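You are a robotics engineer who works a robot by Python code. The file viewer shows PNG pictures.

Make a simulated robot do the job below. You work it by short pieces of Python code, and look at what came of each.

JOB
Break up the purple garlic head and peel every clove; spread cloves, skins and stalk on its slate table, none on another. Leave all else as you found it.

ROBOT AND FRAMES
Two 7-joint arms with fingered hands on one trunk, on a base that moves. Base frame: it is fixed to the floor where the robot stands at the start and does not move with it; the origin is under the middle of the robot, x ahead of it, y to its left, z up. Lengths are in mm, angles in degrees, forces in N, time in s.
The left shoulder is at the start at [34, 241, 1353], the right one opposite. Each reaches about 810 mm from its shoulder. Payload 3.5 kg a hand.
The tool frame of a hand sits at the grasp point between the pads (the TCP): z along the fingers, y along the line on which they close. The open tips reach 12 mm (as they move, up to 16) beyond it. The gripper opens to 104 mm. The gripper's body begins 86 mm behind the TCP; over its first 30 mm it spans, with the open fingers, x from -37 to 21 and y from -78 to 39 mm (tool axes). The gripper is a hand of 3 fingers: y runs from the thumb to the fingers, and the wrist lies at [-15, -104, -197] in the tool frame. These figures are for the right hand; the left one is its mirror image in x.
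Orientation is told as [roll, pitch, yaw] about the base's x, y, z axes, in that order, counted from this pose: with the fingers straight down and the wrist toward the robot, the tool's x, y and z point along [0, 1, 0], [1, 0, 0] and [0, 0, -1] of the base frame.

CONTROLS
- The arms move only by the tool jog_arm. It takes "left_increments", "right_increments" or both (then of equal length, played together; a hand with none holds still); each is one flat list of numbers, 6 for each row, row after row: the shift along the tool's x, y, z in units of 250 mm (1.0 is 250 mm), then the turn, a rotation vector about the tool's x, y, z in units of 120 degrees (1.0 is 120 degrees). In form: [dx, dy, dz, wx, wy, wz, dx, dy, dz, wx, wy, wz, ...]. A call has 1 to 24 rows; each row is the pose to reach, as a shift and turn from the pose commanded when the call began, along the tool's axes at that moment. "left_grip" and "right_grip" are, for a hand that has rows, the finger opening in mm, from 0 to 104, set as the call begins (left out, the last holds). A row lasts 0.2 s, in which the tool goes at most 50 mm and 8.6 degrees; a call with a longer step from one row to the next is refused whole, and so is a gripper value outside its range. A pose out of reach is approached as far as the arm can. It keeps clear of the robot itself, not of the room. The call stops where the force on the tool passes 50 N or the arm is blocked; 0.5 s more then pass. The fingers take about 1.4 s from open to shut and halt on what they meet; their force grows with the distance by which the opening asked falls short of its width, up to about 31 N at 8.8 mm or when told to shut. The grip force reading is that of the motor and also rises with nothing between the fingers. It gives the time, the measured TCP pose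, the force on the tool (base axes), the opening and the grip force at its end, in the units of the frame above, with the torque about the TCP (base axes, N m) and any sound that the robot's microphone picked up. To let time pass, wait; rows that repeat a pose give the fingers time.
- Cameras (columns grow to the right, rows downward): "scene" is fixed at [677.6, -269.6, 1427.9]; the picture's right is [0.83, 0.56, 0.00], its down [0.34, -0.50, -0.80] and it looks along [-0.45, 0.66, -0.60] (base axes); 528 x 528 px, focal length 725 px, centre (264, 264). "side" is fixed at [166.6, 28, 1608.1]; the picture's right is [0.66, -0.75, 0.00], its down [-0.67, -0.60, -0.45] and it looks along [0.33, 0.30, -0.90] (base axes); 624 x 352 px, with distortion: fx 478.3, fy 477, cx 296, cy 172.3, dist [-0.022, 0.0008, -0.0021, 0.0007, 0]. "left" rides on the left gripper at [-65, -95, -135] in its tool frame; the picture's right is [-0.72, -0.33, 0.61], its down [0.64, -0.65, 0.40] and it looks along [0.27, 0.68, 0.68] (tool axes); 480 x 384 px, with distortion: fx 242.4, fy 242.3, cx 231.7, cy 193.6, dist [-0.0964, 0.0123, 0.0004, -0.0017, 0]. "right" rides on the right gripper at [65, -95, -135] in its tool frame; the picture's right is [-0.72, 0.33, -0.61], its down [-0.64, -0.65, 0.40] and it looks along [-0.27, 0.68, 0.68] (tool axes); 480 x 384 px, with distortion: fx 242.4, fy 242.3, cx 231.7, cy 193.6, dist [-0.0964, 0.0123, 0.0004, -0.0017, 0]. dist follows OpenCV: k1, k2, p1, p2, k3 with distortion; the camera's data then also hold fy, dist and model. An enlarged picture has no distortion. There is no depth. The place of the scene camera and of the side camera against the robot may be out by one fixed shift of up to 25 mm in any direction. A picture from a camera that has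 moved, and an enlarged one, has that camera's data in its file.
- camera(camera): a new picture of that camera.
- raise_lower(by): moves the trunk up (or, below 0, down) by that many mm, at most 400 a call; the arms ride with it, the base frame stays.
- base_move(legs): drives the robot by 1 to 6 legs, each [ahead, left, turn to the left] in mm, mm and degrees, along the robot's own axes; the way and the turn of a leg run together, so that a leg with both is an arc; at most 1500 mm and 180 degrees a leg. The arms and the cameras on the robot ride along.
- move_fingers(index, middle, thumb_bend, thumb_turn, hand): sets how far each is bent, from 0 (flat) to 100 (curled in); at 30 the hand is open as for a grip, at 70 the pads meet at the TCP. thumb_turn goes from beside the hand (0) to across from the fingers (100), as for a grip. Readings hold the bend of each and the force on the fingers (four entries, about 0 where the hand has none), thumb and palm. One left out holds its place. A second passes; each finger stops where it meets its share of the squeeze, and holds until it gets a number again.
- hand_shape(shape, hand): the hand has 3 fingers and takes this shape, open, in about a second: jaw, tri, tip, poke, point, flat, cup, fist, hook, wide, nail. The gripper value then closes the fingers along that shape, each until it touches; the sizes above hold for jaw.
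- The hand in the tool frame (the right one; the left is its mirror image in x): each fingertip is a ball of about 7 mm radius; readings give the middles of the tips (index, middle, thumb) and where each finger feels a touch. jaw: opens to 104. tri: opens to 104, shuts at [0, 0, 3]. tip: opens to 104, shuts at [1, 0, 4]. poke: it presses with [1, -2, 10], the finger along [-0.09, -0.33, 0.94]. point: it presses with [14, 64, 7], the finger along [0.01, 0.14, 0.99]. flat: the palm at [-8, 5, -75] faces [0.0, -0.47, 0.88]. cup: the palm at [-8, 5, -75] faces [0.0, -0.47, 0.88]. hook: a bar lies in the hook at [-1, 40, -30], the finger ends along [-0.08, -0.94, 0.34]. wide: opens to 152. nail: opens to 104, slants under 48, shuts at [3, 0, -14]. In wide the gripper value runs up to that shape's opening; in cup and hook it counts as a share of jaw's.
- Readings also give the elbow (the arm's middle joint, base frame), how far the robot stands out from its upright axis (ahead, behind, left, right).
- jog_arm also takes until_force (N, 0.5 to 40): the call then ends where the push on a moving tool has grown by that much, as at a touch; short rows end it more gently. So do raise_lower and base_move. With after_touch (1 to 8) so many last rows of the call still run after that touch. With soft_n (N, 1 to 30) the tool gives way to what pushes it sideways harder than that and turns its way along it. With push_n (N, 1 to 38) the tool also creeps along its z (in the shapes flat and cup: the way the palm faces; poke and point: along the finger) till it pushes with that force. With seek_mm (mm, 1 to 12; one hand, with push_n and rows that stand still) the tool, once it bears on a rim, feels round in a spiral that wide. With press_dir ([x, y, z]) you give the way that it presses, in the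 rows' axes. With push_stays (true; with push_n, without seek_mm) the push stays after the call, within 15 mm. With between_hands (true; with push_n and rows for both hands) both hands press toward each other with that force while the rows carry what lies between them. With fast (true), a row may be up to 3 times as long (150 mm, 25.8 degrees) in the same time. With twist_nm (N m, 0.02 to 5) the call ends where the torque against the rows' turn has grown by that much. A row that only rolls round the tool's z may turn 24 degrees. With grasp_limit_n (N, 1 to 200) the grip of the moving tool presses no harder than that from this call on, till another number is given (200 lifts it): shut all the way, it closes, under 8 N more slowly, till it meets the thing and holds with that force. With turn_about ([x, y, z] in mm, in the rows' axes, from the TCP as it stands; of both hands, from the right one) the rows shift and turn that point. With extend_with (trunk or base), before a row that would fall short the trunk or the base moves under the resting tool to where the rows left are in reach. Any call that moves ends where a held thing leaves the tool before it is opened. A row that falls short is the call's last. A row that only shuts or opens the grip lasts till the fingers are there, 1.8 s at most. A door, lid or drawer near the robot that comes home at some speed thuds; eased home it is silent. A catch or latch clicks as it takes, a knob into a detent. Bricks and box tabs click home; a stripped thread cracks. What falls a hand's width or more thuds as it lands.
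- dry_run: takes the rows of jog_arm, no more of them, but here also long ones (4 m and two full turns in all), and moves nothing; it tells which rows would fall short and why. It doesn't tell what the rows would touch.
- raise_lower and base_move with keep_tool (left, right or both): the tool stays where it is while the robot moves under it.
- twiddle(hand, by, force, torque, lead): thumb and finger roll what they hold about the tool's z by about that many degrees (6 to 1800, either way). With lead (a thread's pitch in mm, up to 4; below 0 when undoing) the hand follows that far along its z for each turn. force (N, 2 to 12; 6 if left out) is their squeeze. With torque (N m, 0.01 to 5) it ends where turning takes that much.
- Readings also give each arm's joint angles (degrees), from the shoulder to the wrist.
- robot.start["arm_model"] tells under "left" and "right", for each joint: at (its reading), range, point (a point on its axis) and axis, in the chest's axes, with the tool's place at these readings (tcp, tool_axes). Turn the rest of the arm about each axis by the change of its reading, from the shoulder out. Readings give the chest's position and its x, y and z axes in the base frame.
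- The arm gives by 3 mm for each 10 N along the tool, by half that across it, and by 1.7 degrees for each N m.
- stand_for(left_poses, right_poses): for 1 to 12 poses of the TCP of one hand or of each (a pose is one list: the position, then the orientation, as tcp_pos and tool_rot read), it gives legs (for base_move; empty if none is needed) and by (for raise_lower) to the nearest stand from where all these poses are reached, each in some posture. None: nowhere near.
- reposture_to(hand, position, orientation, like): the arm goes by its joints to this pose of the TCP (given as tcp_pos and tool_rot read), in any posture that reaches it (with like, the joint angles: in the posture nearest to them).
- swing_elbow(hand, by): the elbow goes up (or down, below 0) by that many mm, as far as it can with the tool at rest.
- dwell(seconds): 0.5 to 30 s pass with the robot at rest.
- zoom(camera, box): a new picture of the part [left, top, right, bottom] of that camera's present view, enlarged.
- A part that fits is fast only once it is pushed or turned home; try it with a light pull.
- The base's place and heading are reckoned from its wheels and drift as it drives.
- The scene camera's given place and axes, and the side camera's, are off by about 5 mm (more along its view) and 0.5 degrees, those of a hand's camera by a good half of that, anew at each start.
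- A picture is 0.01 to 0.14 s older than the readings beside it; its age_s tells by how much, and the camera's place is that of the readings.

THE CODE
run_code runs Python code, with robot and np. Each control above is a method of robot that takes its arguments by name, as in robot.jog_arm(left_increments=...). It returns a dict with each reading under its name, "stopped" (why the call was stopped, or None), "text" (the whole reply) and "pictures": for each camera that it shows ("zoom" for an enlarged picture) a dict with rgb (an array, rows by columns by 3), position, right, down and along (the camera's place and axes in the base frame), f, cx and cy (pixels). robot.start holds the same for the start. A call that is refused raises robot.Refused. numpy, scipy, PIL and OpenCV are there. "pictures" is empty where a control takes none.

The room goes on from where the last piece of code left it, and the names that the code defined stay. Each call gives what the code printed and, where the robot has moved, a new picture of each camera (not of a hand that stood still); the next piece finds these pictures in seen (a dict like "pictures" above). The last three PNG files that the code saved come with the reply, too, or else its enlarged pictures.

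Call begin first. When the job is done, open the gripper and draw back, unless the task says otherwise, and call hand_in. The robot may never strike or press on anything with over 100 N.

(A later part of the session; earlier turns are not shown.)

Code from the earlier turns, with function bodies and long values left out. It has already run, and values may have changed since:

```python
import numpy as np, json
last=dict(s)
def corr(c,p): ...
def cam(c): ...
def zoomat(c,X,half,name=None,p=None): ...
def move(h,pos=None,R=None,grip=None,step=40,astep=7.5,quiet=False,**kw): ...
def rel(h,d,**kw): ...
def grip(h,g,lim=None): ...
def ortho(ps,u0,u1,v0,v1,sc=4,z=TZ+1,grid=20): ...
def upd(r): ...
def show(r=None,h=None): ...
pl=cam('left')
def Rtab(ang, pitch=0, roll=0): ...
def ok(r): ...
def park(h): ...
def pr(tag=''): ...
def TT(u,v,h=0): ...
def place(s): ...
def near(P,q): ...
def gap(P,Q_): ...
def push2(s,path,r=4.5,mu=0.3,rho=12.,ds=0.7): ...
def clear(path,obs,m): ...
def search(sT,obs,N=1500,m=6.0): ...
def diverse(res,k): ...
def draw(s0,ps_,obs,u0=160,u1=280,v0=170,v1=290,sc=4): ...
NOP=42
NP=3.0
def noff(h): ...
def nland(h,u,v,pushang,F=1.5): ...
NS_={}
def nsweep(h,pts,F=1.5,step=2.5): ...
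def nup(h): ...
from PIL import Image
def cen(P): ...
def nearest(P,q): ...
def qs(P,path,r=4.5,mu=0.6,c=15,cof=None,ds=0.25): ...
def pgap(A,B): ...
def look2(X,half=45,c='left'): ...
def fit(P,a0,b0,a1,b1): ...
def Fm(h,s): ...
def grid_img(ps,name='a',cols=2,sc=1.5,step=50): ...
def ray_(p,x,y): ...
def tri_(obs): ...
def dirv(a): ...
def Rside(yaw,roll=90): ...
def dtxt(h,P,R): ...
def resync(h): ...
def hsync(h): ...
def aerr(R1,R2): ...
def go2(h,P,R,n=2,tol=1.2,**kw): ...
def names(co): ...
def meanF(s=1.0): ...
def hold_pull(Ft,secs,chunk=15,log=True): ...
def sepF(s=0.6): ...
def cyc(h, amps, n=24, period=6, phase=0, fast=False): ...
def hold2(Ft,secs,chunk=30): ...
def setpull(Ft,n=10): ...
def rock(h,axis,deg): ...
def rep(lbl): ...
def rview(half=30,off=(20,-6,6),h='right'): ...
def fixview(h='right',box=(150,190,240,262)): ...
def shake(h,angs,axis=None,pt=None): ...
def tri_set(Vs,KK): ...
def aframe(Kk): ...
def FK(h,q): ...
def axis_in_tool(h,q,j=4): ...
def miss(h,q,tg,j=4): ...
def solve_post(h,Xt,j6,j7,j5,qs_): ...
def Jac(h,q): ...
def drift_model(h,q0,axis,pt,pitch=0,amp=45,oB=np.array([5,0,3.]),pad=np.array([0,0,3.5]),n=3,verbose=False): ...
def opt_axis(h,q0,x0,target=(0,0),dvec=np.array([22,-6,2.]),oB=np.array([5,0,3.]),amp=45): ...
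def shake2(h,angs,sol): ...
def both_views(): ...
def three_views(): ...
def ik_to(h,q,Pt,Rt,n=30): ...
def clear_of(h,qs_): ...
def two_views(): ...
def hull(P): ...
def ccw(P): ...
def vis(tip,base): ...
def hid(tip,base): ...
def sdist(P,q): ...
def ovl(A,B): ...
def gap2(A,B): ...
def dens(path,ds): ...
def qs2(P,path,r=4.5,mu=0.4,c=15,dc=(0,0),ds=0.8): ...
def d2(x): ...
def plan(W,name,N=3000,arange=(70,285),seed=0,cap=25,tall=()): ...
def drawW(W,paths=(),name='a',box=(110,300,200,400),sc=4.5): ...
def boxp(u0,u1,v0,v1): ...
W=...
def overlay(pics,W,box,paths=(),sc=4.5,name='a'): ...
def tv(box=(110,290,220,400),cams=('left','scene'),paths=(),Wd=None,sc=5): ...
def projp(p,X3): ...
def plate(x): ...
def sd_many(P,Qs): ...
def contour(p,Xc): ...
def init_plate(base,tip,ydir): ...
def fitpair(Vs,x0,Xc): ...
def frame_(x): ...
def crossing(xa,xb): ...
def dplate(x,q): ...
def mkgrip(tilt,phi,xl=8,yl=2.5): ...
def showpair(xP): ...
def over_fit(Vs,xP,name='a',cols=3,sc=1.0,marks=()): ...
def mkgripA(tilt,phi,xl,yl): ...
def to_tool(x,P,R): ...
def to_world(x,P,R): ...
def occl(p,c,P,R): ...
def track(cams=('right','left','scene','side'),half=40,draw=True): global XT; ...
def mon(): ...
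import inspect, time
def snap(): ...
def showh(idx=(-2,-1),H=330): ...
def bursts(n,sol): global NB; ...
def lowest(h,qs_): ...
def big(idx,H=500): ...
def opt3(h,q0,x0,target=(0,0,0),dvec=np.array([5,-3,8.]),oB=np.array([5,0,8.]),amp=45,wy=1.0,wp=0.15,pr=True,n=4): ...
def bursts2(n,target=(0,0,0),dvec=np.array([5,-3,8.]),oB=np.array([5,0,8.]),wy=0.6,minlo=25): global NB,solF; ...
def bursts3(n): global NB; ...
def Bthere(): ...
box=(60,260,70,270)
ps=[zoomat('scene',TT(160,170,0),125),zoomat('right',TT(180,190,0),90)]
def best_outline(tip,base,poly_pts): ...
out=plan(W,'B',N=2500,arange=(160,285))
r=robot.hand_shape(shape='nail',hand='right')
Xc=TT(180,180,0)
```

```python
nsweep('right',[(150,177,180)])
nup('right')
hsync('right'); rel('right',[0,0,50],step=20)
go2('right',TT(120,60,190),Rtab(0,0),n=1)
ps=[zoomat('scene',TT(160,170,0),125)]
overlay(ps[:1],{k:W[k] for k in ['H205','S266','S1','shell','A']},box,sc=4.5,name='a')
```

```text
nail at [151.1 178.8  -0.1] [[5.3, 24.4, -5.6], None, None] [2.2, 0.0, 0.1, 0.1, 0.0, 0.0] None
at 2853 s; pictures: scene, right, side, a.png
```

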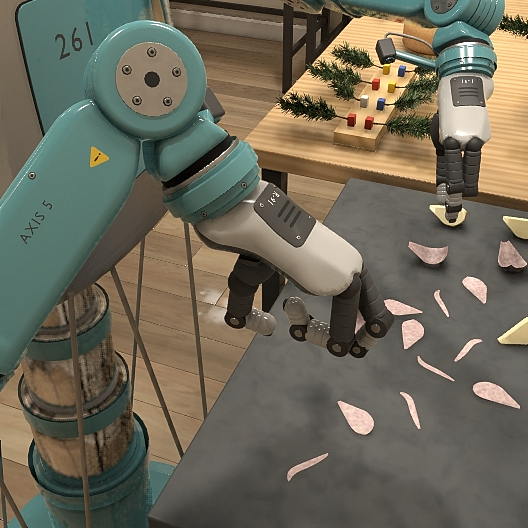

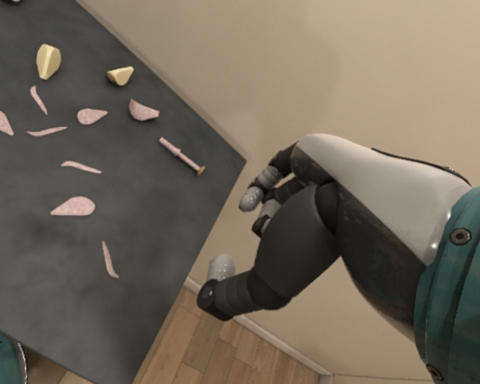

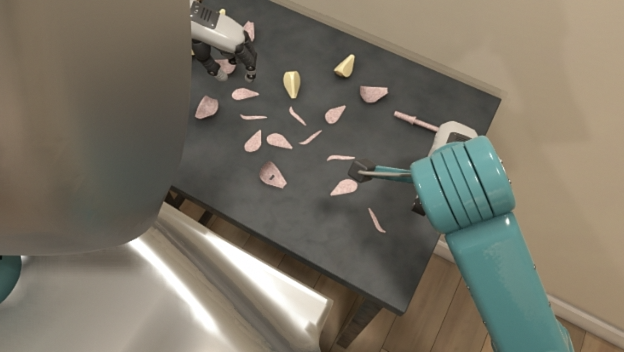

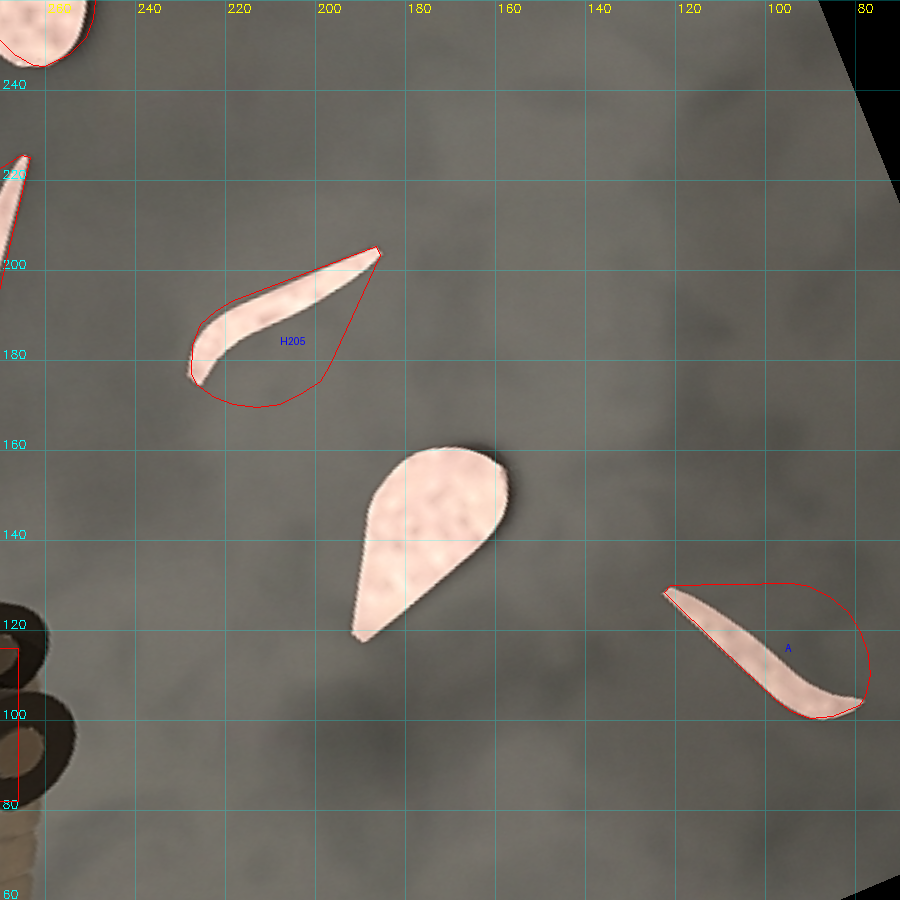

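```python
W['B']=best_outline((118,190),(157,159),[(150,186),(160,172),(143,160),(130,190)])
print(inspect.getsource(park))
go2('right',TT(130,150,260),Rtab(0,0),n=1)
go2('left',TT(170,470,260),Rtab(-40,0),n=1)
pl,pr=cam('left'),cam('right')
grid_img([pl,pr],'m',2,1.8)
```

```text
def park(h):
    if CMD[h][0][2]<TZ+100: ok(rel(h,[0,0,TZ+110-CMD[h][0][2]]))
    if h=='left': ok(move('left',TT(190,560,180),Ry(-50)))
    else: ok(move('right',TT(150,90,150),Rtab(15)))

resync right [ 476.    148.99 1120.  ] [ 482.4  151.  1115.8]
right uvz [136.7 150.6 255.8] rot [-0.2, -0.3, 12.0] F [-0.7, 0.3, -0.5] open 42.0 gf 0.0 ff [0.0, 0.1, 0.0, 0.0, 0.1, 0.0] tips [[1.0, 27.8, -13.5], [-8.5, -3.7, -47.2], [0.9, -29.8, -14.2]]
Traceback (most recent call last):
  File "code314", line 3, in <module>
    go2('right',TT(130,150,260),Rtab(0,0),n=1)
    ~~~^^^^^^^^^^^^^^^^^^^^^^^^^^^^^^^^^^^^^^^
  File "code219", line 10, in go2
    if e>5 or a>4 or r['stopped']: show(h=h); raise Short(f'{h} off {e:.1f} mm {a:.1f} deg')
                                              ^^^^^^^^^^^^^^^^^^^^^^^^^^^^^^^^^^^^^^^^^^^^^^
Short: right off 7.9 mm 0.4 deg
at 2854 s; pictures: scene, right, side
```

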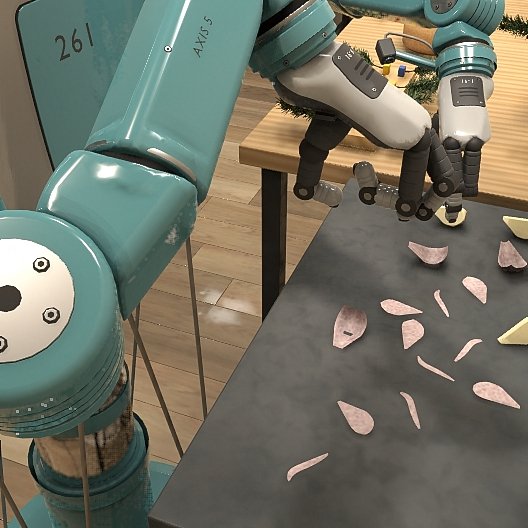

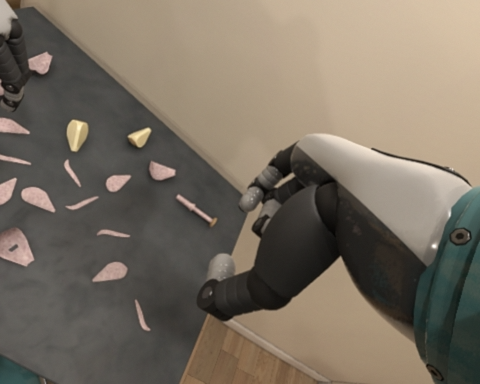

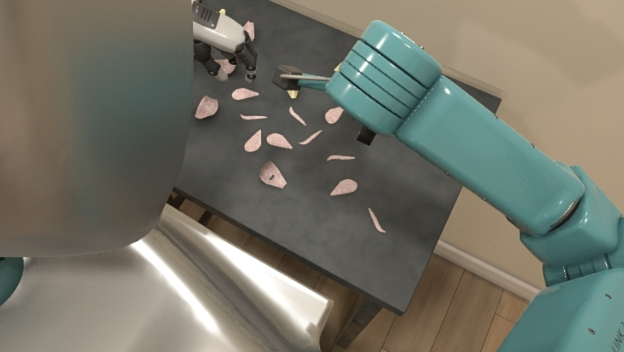

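```python
hsync('right'); move('right',TT(130,70,190),Rtab(0,0))
hsync('left'); move('left',TT(230,330,200),Rtab(-30,5)); hsync('left'); show()
pl=cam('left'); pr=cam('right')
zl=robot.zoom(camera='left',box=[0,0,480,384])['pictures']['zoom']
grid_img([pl,pr],'m',2,1.9)
```

```text
left uvz [230.3 329.4 201.4] rot [0.2, 4.9, -17.6] F [0.2, -0.3, -0.2] open 27.1 gf 0.1 ff [0.1, 0.0, 0.0, 0.1, 0.1, 0.0] tips [[-0.1, 21.7, 4.6], [9.2, -4.6, -47.2], [-0.3, -23.6, 2.7]]
right uvz [128.4  70.  185.8] rot [0.2, -0.1, 12.1] F [-0.3, 0.9, -0.2] open 42.0 gf 0.1 ff [0.0, 0.0, 0.0, 0.0, 0.1, 0.0] tips [[1.0, 27.8, -13.5], [-8.5, -3.7, -47.2], [0.9, -29.8, -14.2]]
at 2857 s; pictures: scene, right, left, side, m.png
```

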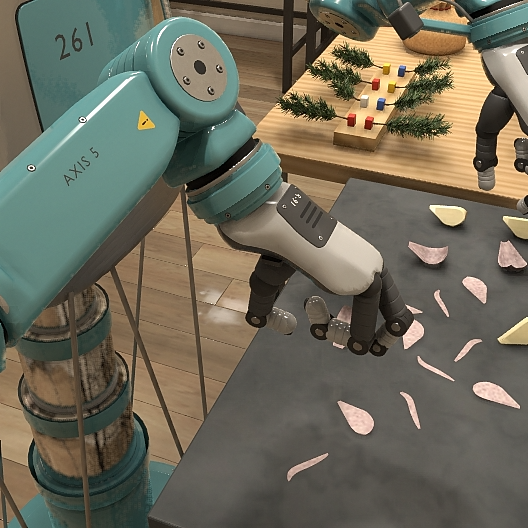

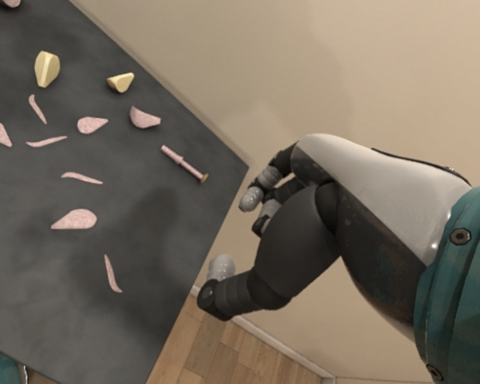

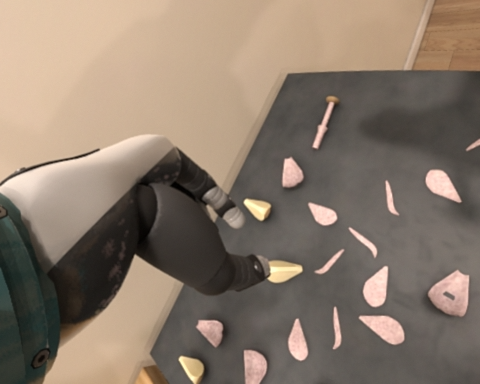

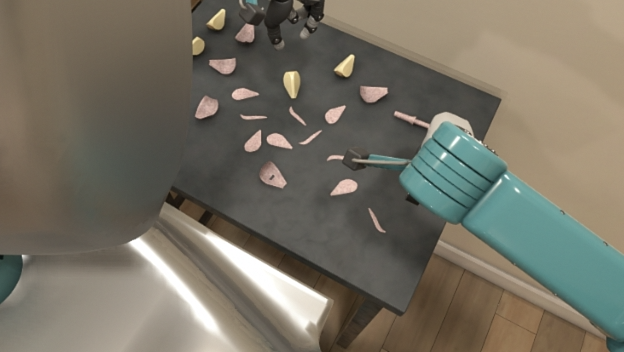

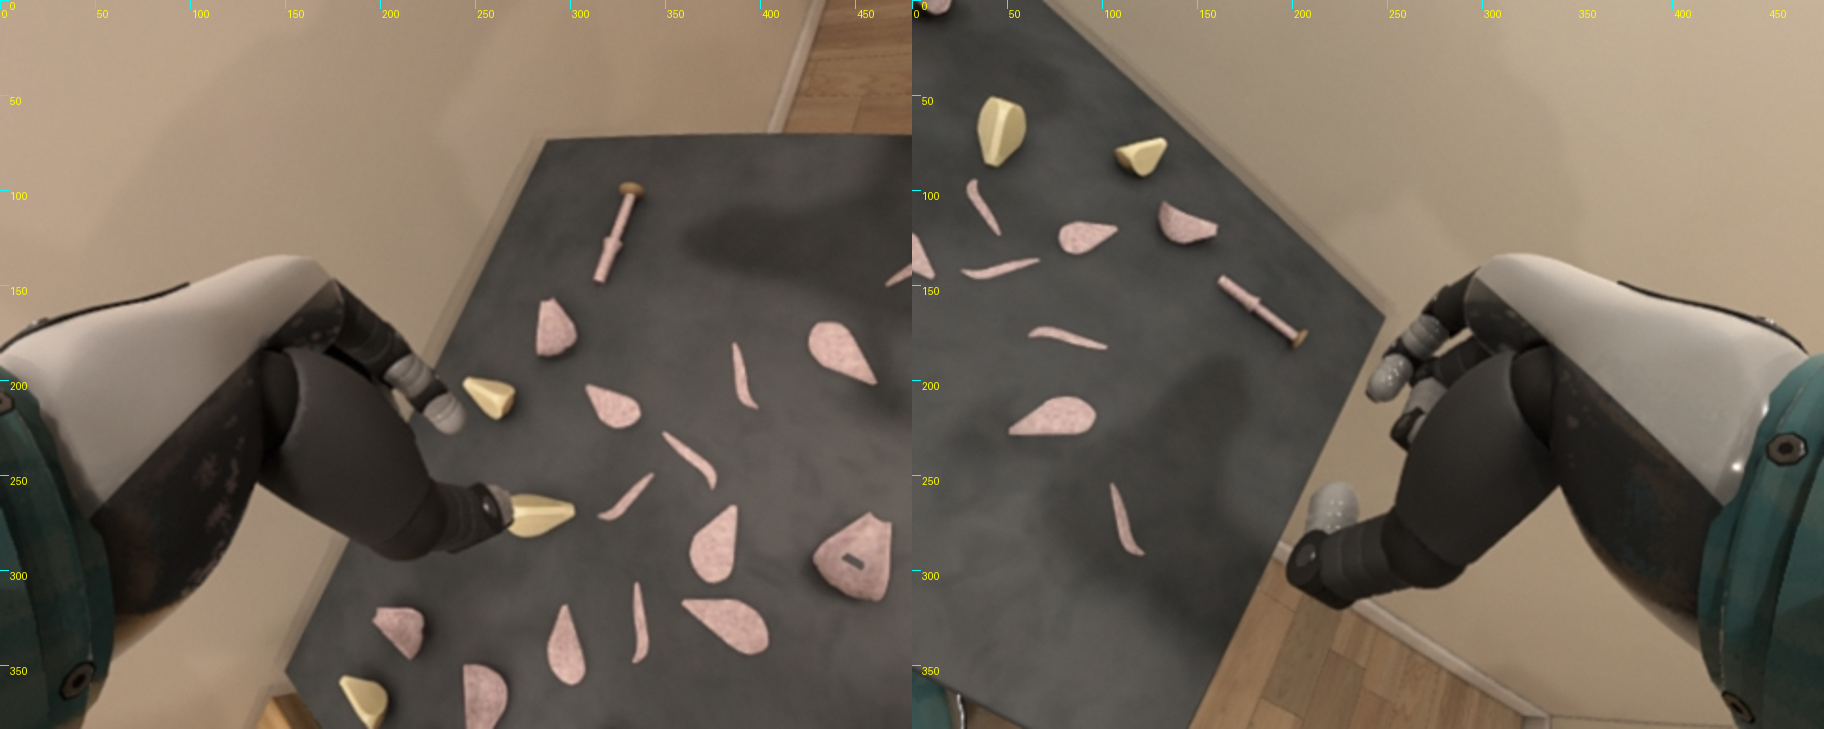

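```python
pA=[zoomat('left',TT(190,330,0),110)]
pl1=cam('left')
hsync('left'); move('left',TT(260,470,190),Rtab(-30,5)); hsync('left')
pl2=cam('left'); pB=[zoomat('left',TT(240,530,0),130)]
psd=corr('side',robot.zoom(camera='side',box=[190,20,520,330])['pictures']['zoom'])
im1=ortho([pl2],0,460,330,650,sc=2.4,grid=0); im2=ortho([pl1],0,460,0,450,sc=2.4,grid=0)
Image.fromarray(np.hstack([im1,np.zeros((im1.shape[0],10,3),np.uint8),im2])).save('m.png')
sk={k:W[k] for k in W if k not in ('shell','clove')}
overlay(pA,sk,(80,320,160,470),sc=3.6,name='a')
ks=list(sk); print(sorted([(round(gap2(sk[a],sk[b]),1),a,b) for i,a in enumerate(ks) for b in ks[i+1:]])[:8])
```

```text
[(10.8, 'S1', 'odd'), (10.9, 'S0', 'S2'), (16.7, 'S1', 'S2'), (20.1, 'S1', 'S266'), (25.1, 'H392', 'S432'), (25.3, 'S0', 'H392'), (26.9, 'H205', 'B'), (36.6, 'S2', 'H392')]
at 2858 s; pictures: scene, left, side, m.png, a.png
```

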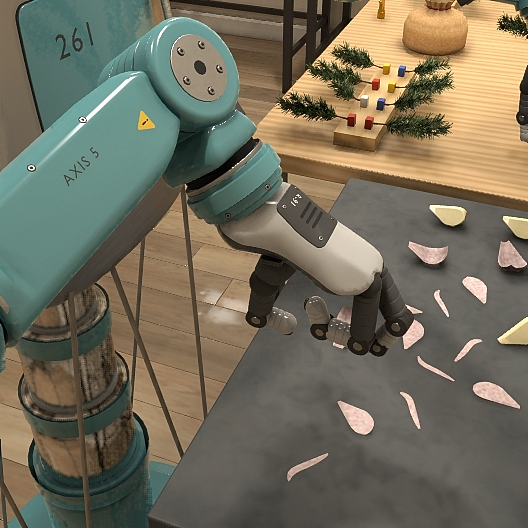

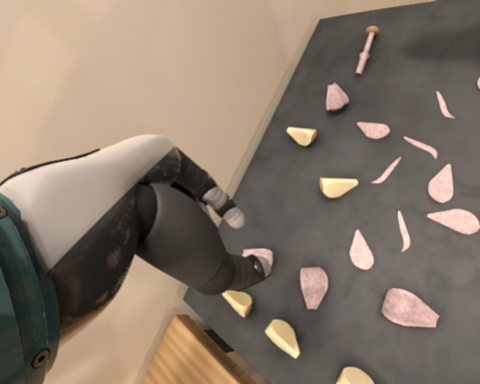

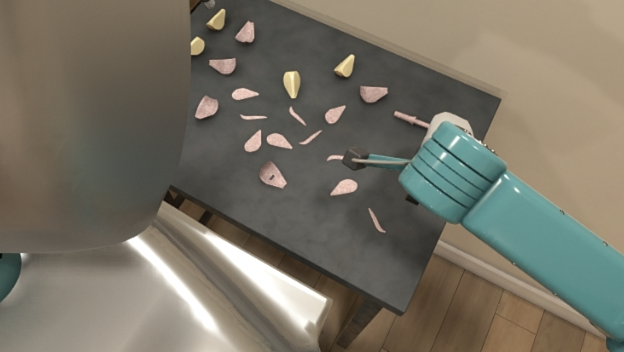

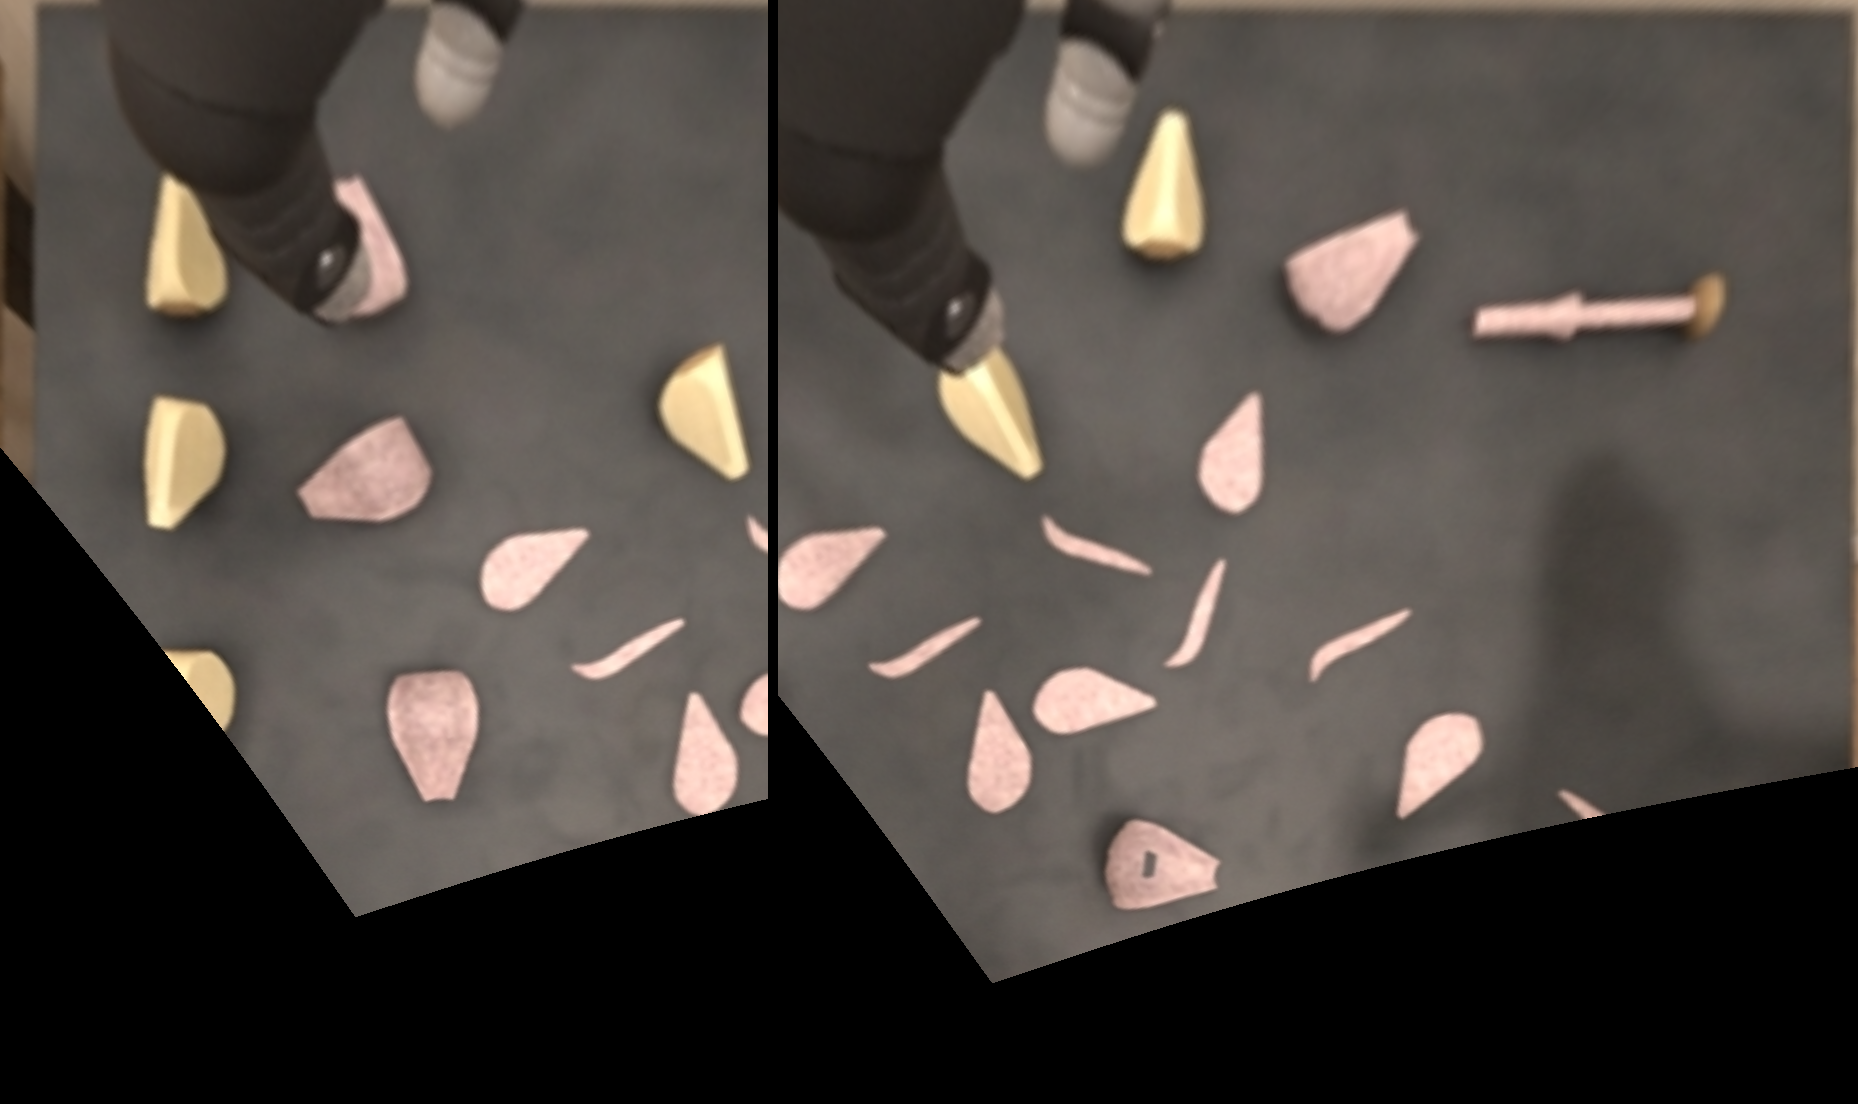

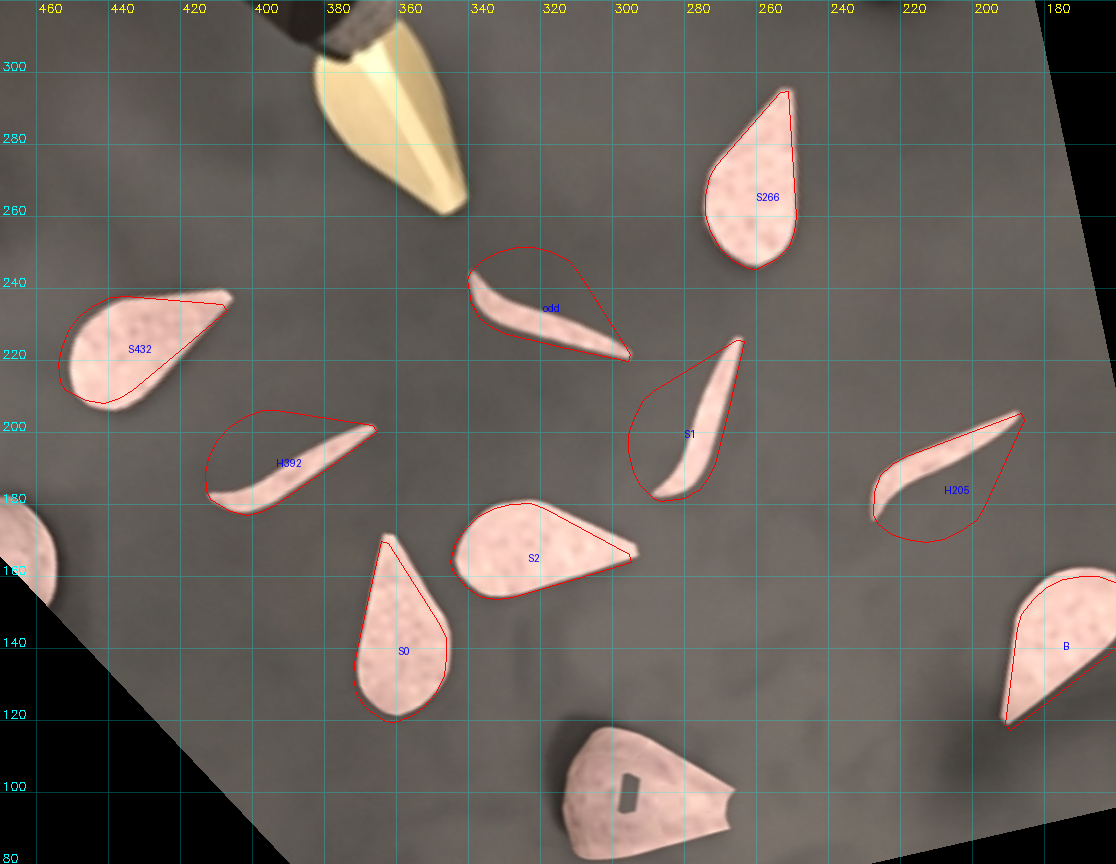

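```python
W['S0']=best_outline((171,362.5),(121,361),[(140,345),(150,349),(135,371)])
W['S432']=best_outline((237.5,406),(213,449),[(207,440),(236,436),(215,425)])
print(W['shell'].round(),W['clove'].round())
res={}
for nm in ('S0','odd','S1'):
    res[nm]=plan(W,nm,N=2000,arange=(70,285),tall=('shell','clove'))
    for o in res[nm][:4]: print(nm,o[0],[tuple(float(x) for x in p) for p in o[1]],o[2:])
overlay(pA,W,(60,320,160,470),paths=[(nm,[np.array(p) for p in res[nm][0][1]]) for nm in res if res[nm]],sc=3.6,name='a')
```

```text
[[ 82. 266.]
 [116. 266.]
 [116. 318.]
 [ 82. 318.]] [[259. 348.]
 [263. 342.]
 [300. 348.]
 [305. 368.]
 [285. 372.]]
S0 23.9 [(171.8, 352.6), (153.2, 360.3), (135.7, 355.7)] (157, 195)
S0 23.9 [(170.9, 352.9), (148.6, 354.2), (134.4, 353.4)] (177, 183)
S0 23.8 [(168.5, 350.6), (145.0, 354.0), (130.6, 356.3)] (172, 171)
S0 23.8 [(177.7, 361.7), (164.8, 356.0), (138.9, 357.8)] (204, 176)
odd 13.9 [(252.3, 303.5), (245.3, 325.2), (243.0, 344.6)] (108, 97)
odd 13.9 [(220.2, 330.0), (225.3, 307.4), (219.5, 289.8)] (283, 252)
odd 13.8 [(242.0, 300.1), (235.8, 323.8), (240.9, 341.5)] (105, 74)
odd 13.7 [(225.5, 340.2), (224.1, 316.7), (226.6, 304.9)] (266, 282)
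S1 19.9 [(197.9, 305.3), (201.6, 286.8), (204.8, 274.9)] (281, 285)
S1 19.4 [(212.3, 296.9), (190.8, 286.5), (180.3, 280.4)] (206, 210)
S1 19.2 [(202.1, 304.2), (203.1, 286.0), (204.9, 272.9)] (273, 277)
S1 19.1 [(206.9, 300.3), (211.7, 277.0), (218.4, 252.1)] (282, 285)
at 2858 s; pictures: a.png
```

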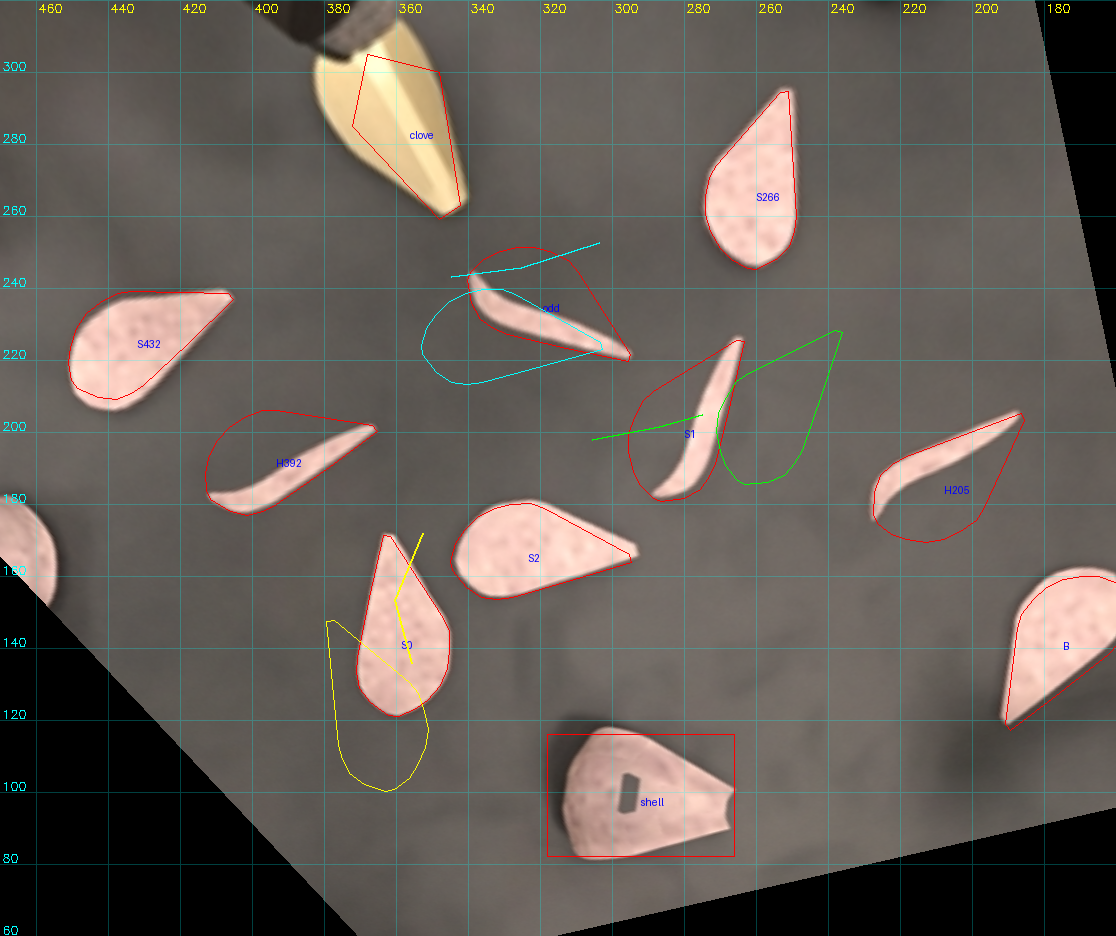

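```python
r=robot.hand_shape(shape='nail',hand='left'); upd(r); hsync('left'); grip('left',NOP,8)
ok(move('left',TT(165,360,110),Rtab(0,3))); hsync('left'); print(last['left_joint angles'])
nland('left',177,353.5,178)
Xc=TT(160,355,0)
grid_img([zoomat('left',Xc,80),zoomat('scene',Xc,45),zoomat('right',Xc,40)],'m',3,1.1)
```

```text
[28.3, 28.9, -46.6, 120.0, 12.5, -92.7, 53.0]
nail at [178.1 354.6   0.3] [[-5.6, 24.4, -6.2], None, None] [2.2, 0.0, 0.1, 0.0, 0.1, 0.1]
at 2868 s; pictures: scene, left, side, m.png
```

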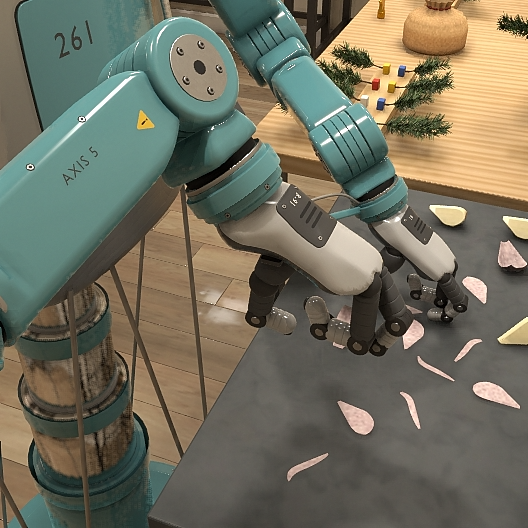

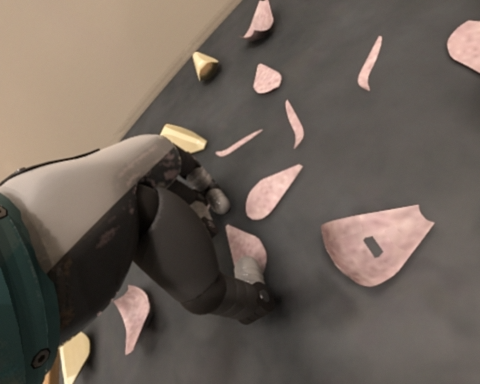

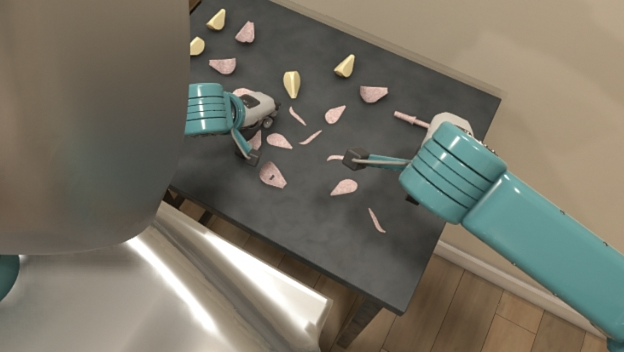

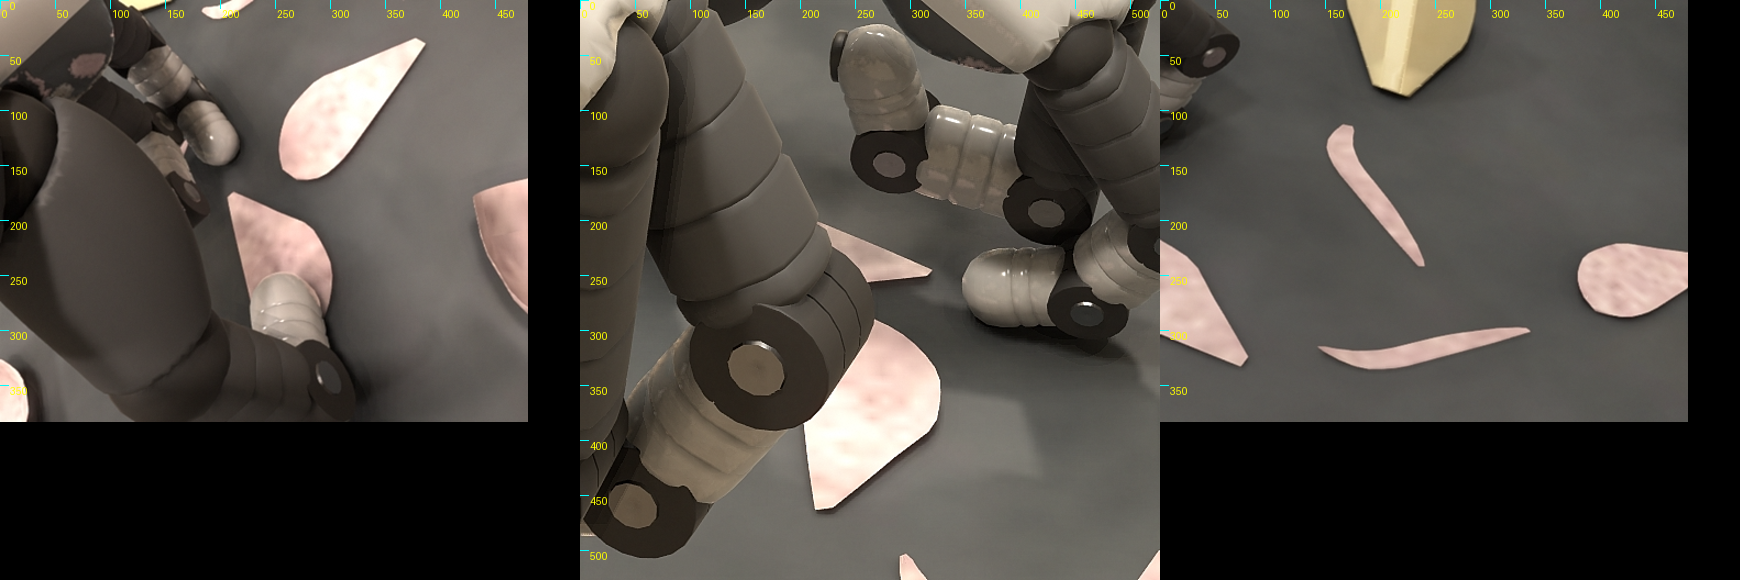

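```python
nsweep('left',[(150,355.5,176),(129,356,178)])
nup('left'); hsync('left'); rel('left',[0,0,60],step=20)
ok(move('left',TT(220,400,150),Rtab(-40,0))); hsync('left')
pA=[zoomat('left',TT(170,330,0),135)]
overlay(pA,W,(60,320,160,470),sc=3.6,name='a')
```

```text
nail at [129.6 355.6   0.9] [[-4.1, 23.9, -5.6], None, None] [1.3, 0.1, 0.0, 0.0, 0.0, 0.0] None
at 2878 s; pictures: scene, left, side, a.png
```

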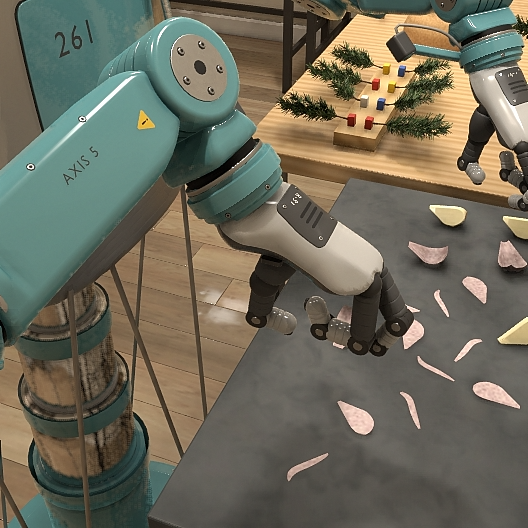

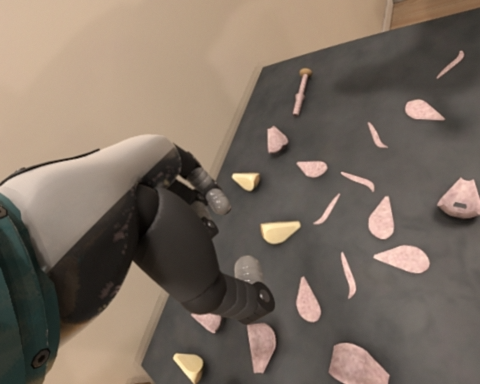

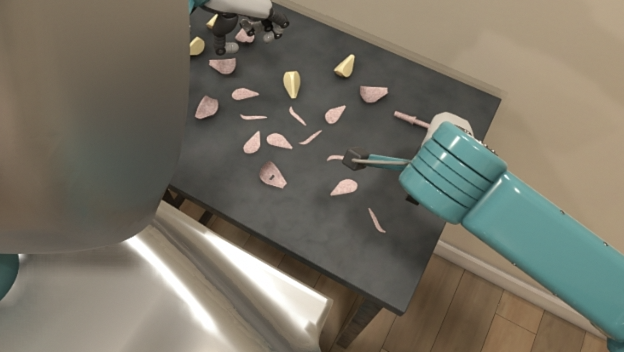

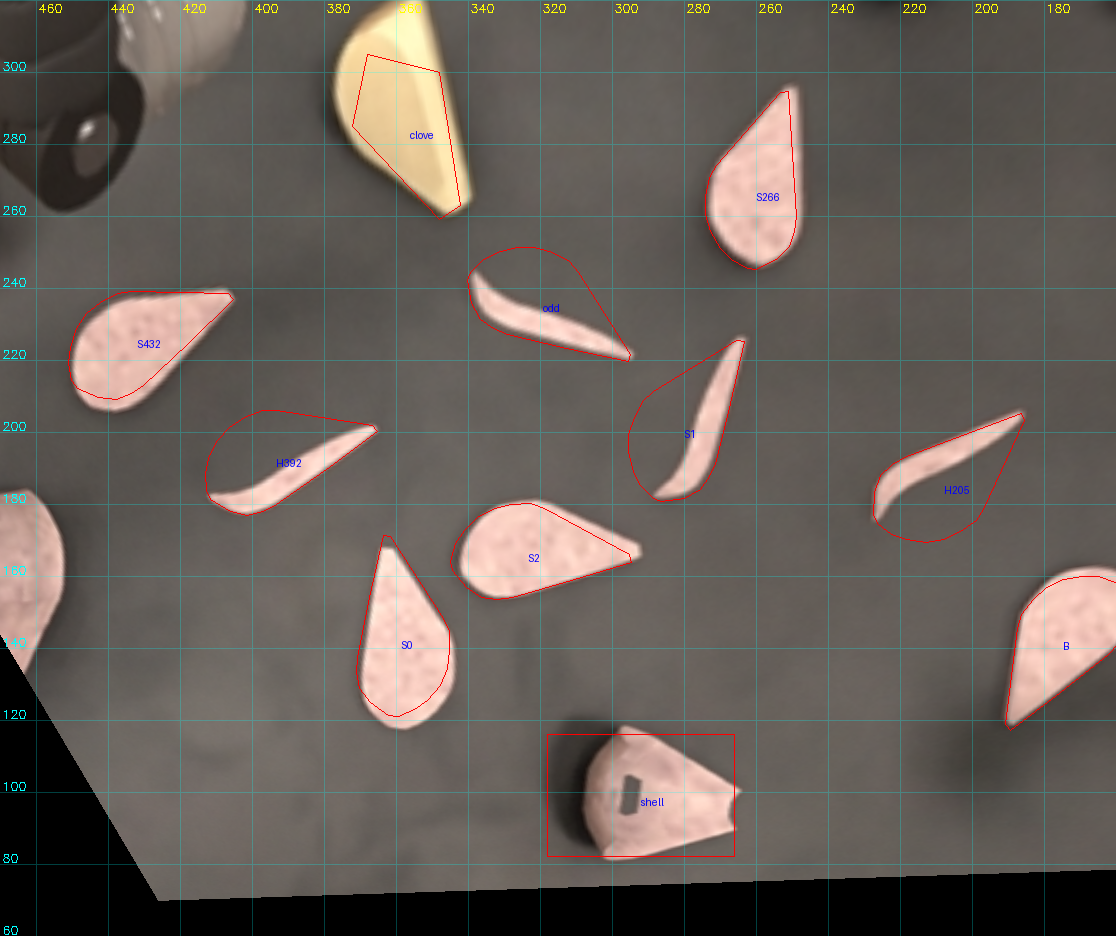

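```python
cl=[(345,570),(258,572),(160,568),(368,290),(282,357)]
pics=[]
hsync('left'); ok(move('left',TT(290,500,170),Rtab(-25,8))); hsync('left')
for c in cl: pics.append(zoomat('left',TT(c[0],c[1],8),30))
pics.append(zoomat('side',TT(310,110,5),26))
grid_img(pics,'m',3,1.0)
ok(move('left',TT(150,470,220),Rtab(-20,-10))); hsync('left')
for h in ('left','right'):
    r=robot.hand_shape(shape='jaw',hand=h); upd(r); hsync(h); grip(h,100,200)
show(); print(last['trunk travel left (down, up)'])
```

```text
left uvz [149.7 471.5 221.3] rot [0.0, -10.1, -8.2] F [-0.3, 0.2, -0.1] open 97.2 gf 0.0 ff [0.1, 0.1, 0.0, 0.0, 0.0, 0.0] tips [[-6.3, 56.8, 3.0], [11.5, 56.6, 3.4], [-0.2, -58.9, 2.3]]
right uvz [128.6  69.8 185.7] rot [0.2, -0.1, 12.1] F [-0.1, -1.0, 0.0] open 99.8 gf 0.1 ff [0.0, 0.0, 0.0, 0.0, 0.0, 0.0] tips [[5.4, 56.0, 3.9], [-11.3, 57.1, 4.1], [0.3, -57.9, 3.0]]
[-425.0, 329.0]
at 2884 s; pictures: scene, right, left, side, m.png
```

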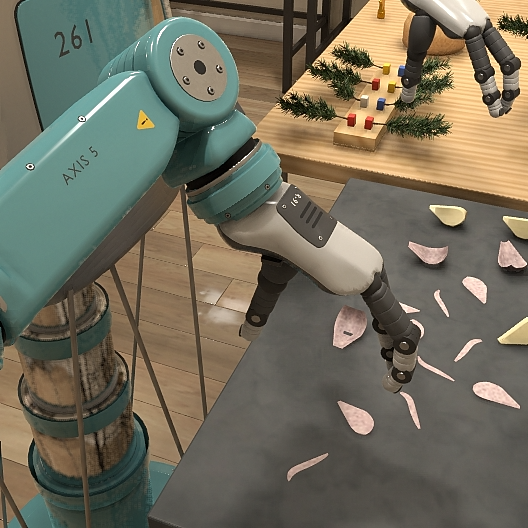

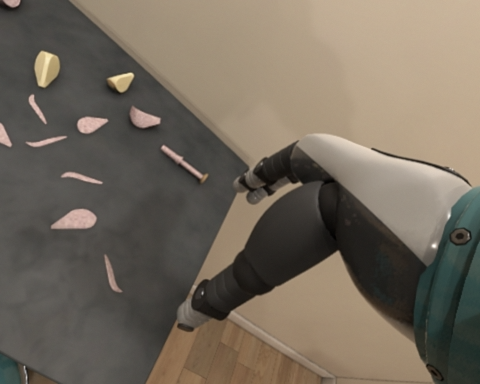

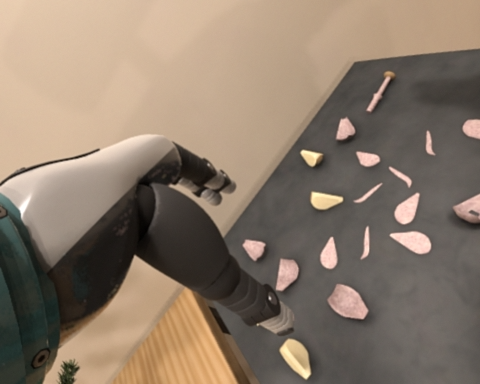

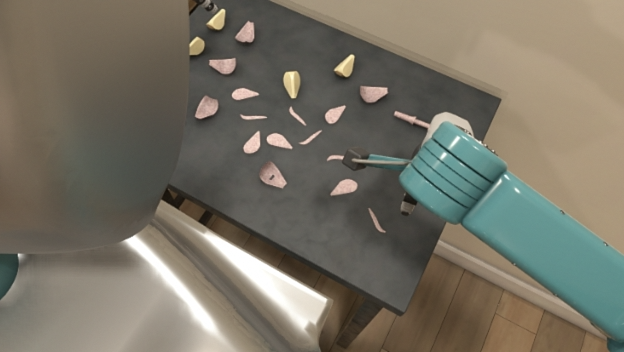

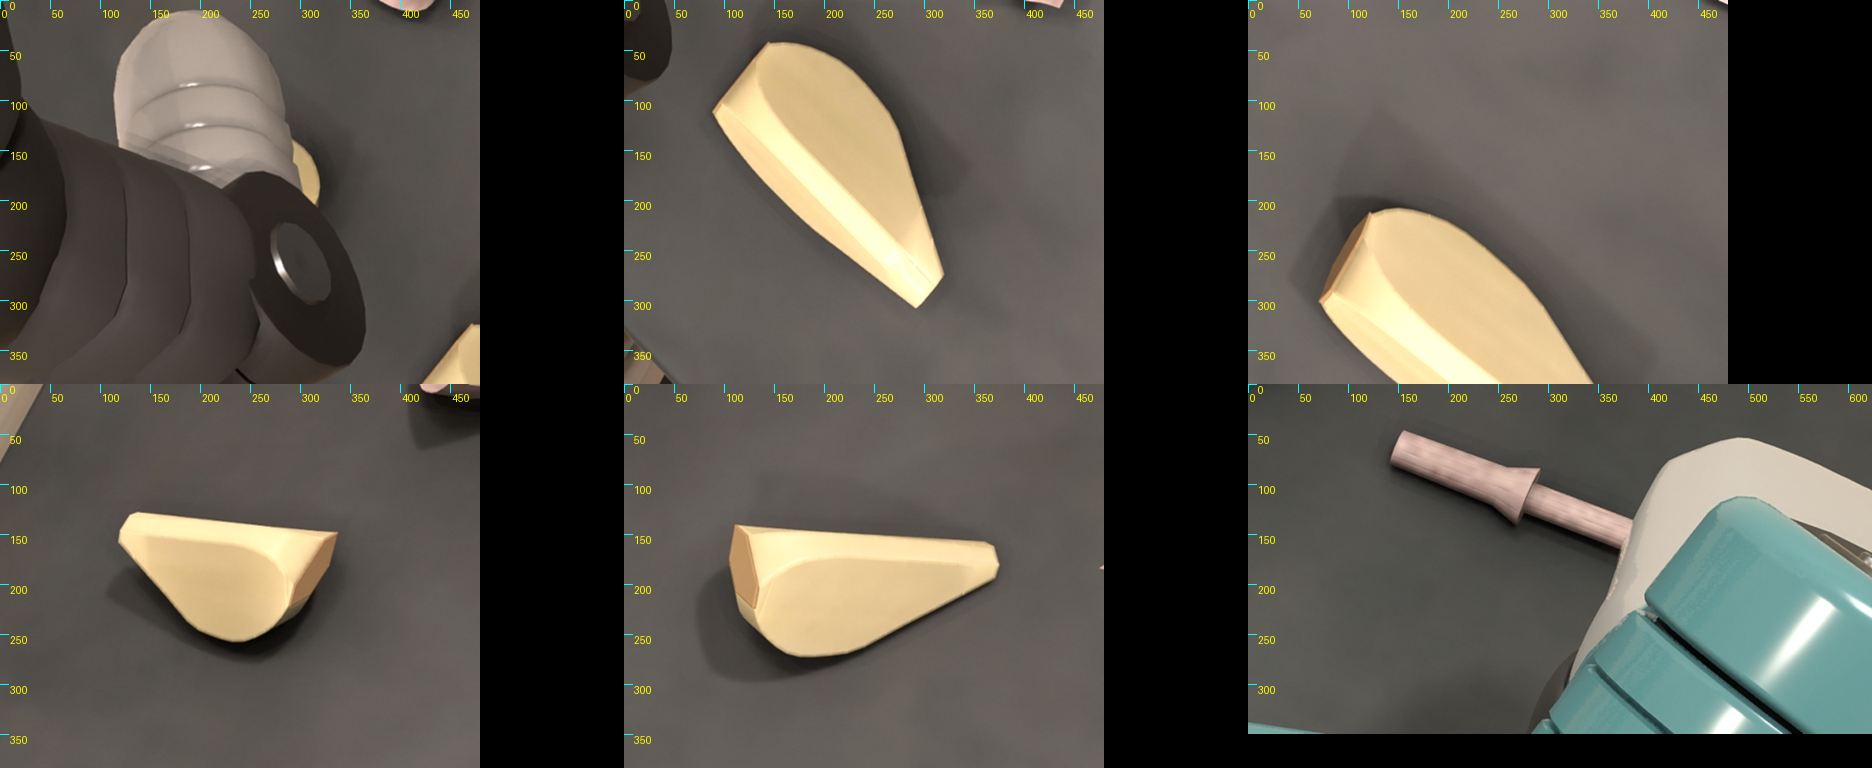

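```python
r=robot.raise_lower(by=100); upd(r); print(r['stopped'])
r=robot.base_move(legs=[[-110,-110,0]]); upd(r); print(r['stopped'],r['robot x, y, heading'])
r=robot.dwell(seconds=3); upd(r); hsync('left'); hsync('right'); show()
z1=robot.zoom(camera='side',box=[130,0,520,330])['pictures']['zoom']
z2=robot.zoom(camera='scene',box=[240,0,528,288])['pictures']['zoom']
s0=robot.start['pictures']['scene']['rgb'][0:288,240:528]
Image.fromarray(z1['rgb']).resize((z1['rgb'].shape[1]*2,z1['rgb'].shape[0]*2),Image.BICUBIC).save('a.png')
Image.fromarray(np.hstack([np.array(Image.fromarray(s0).resize((528,528),Image.BICUBIC)),z2['rgb']])).save('b.png')
```

```text
None
None [1.8, 12.1, 12.0]
left uvz [ 42.5 360.9 318.6] rot [0.0, -10.1, -8.2] F [-1.1, -0.3, -0.5] open 97.2 gf 0.0 ff [0.0, 0.0, 0.1, 0.0, 0.0, 0.1] tips [[-6.3, 56.8, 3.0], [11.5, 56.6, 3.4], [-0.2, -58.9, 2.3]]
right uvz [ 18.9 -41.2 287.1] rot [0.2, -0.1, 12.1] F [0.0, 0.9, 0.9] open 99.6 gf 0.0 ff [0.1, 0.0, 0.0, 0.0, 0.1, 0.0] tips [[5.4, 56.0, 3.9], [-11.3, 57.1, 4.1], [0.3, -57.9, 3.0]]
at 2891 s; pictures: scene, right, left, side, a.png, b.png
```

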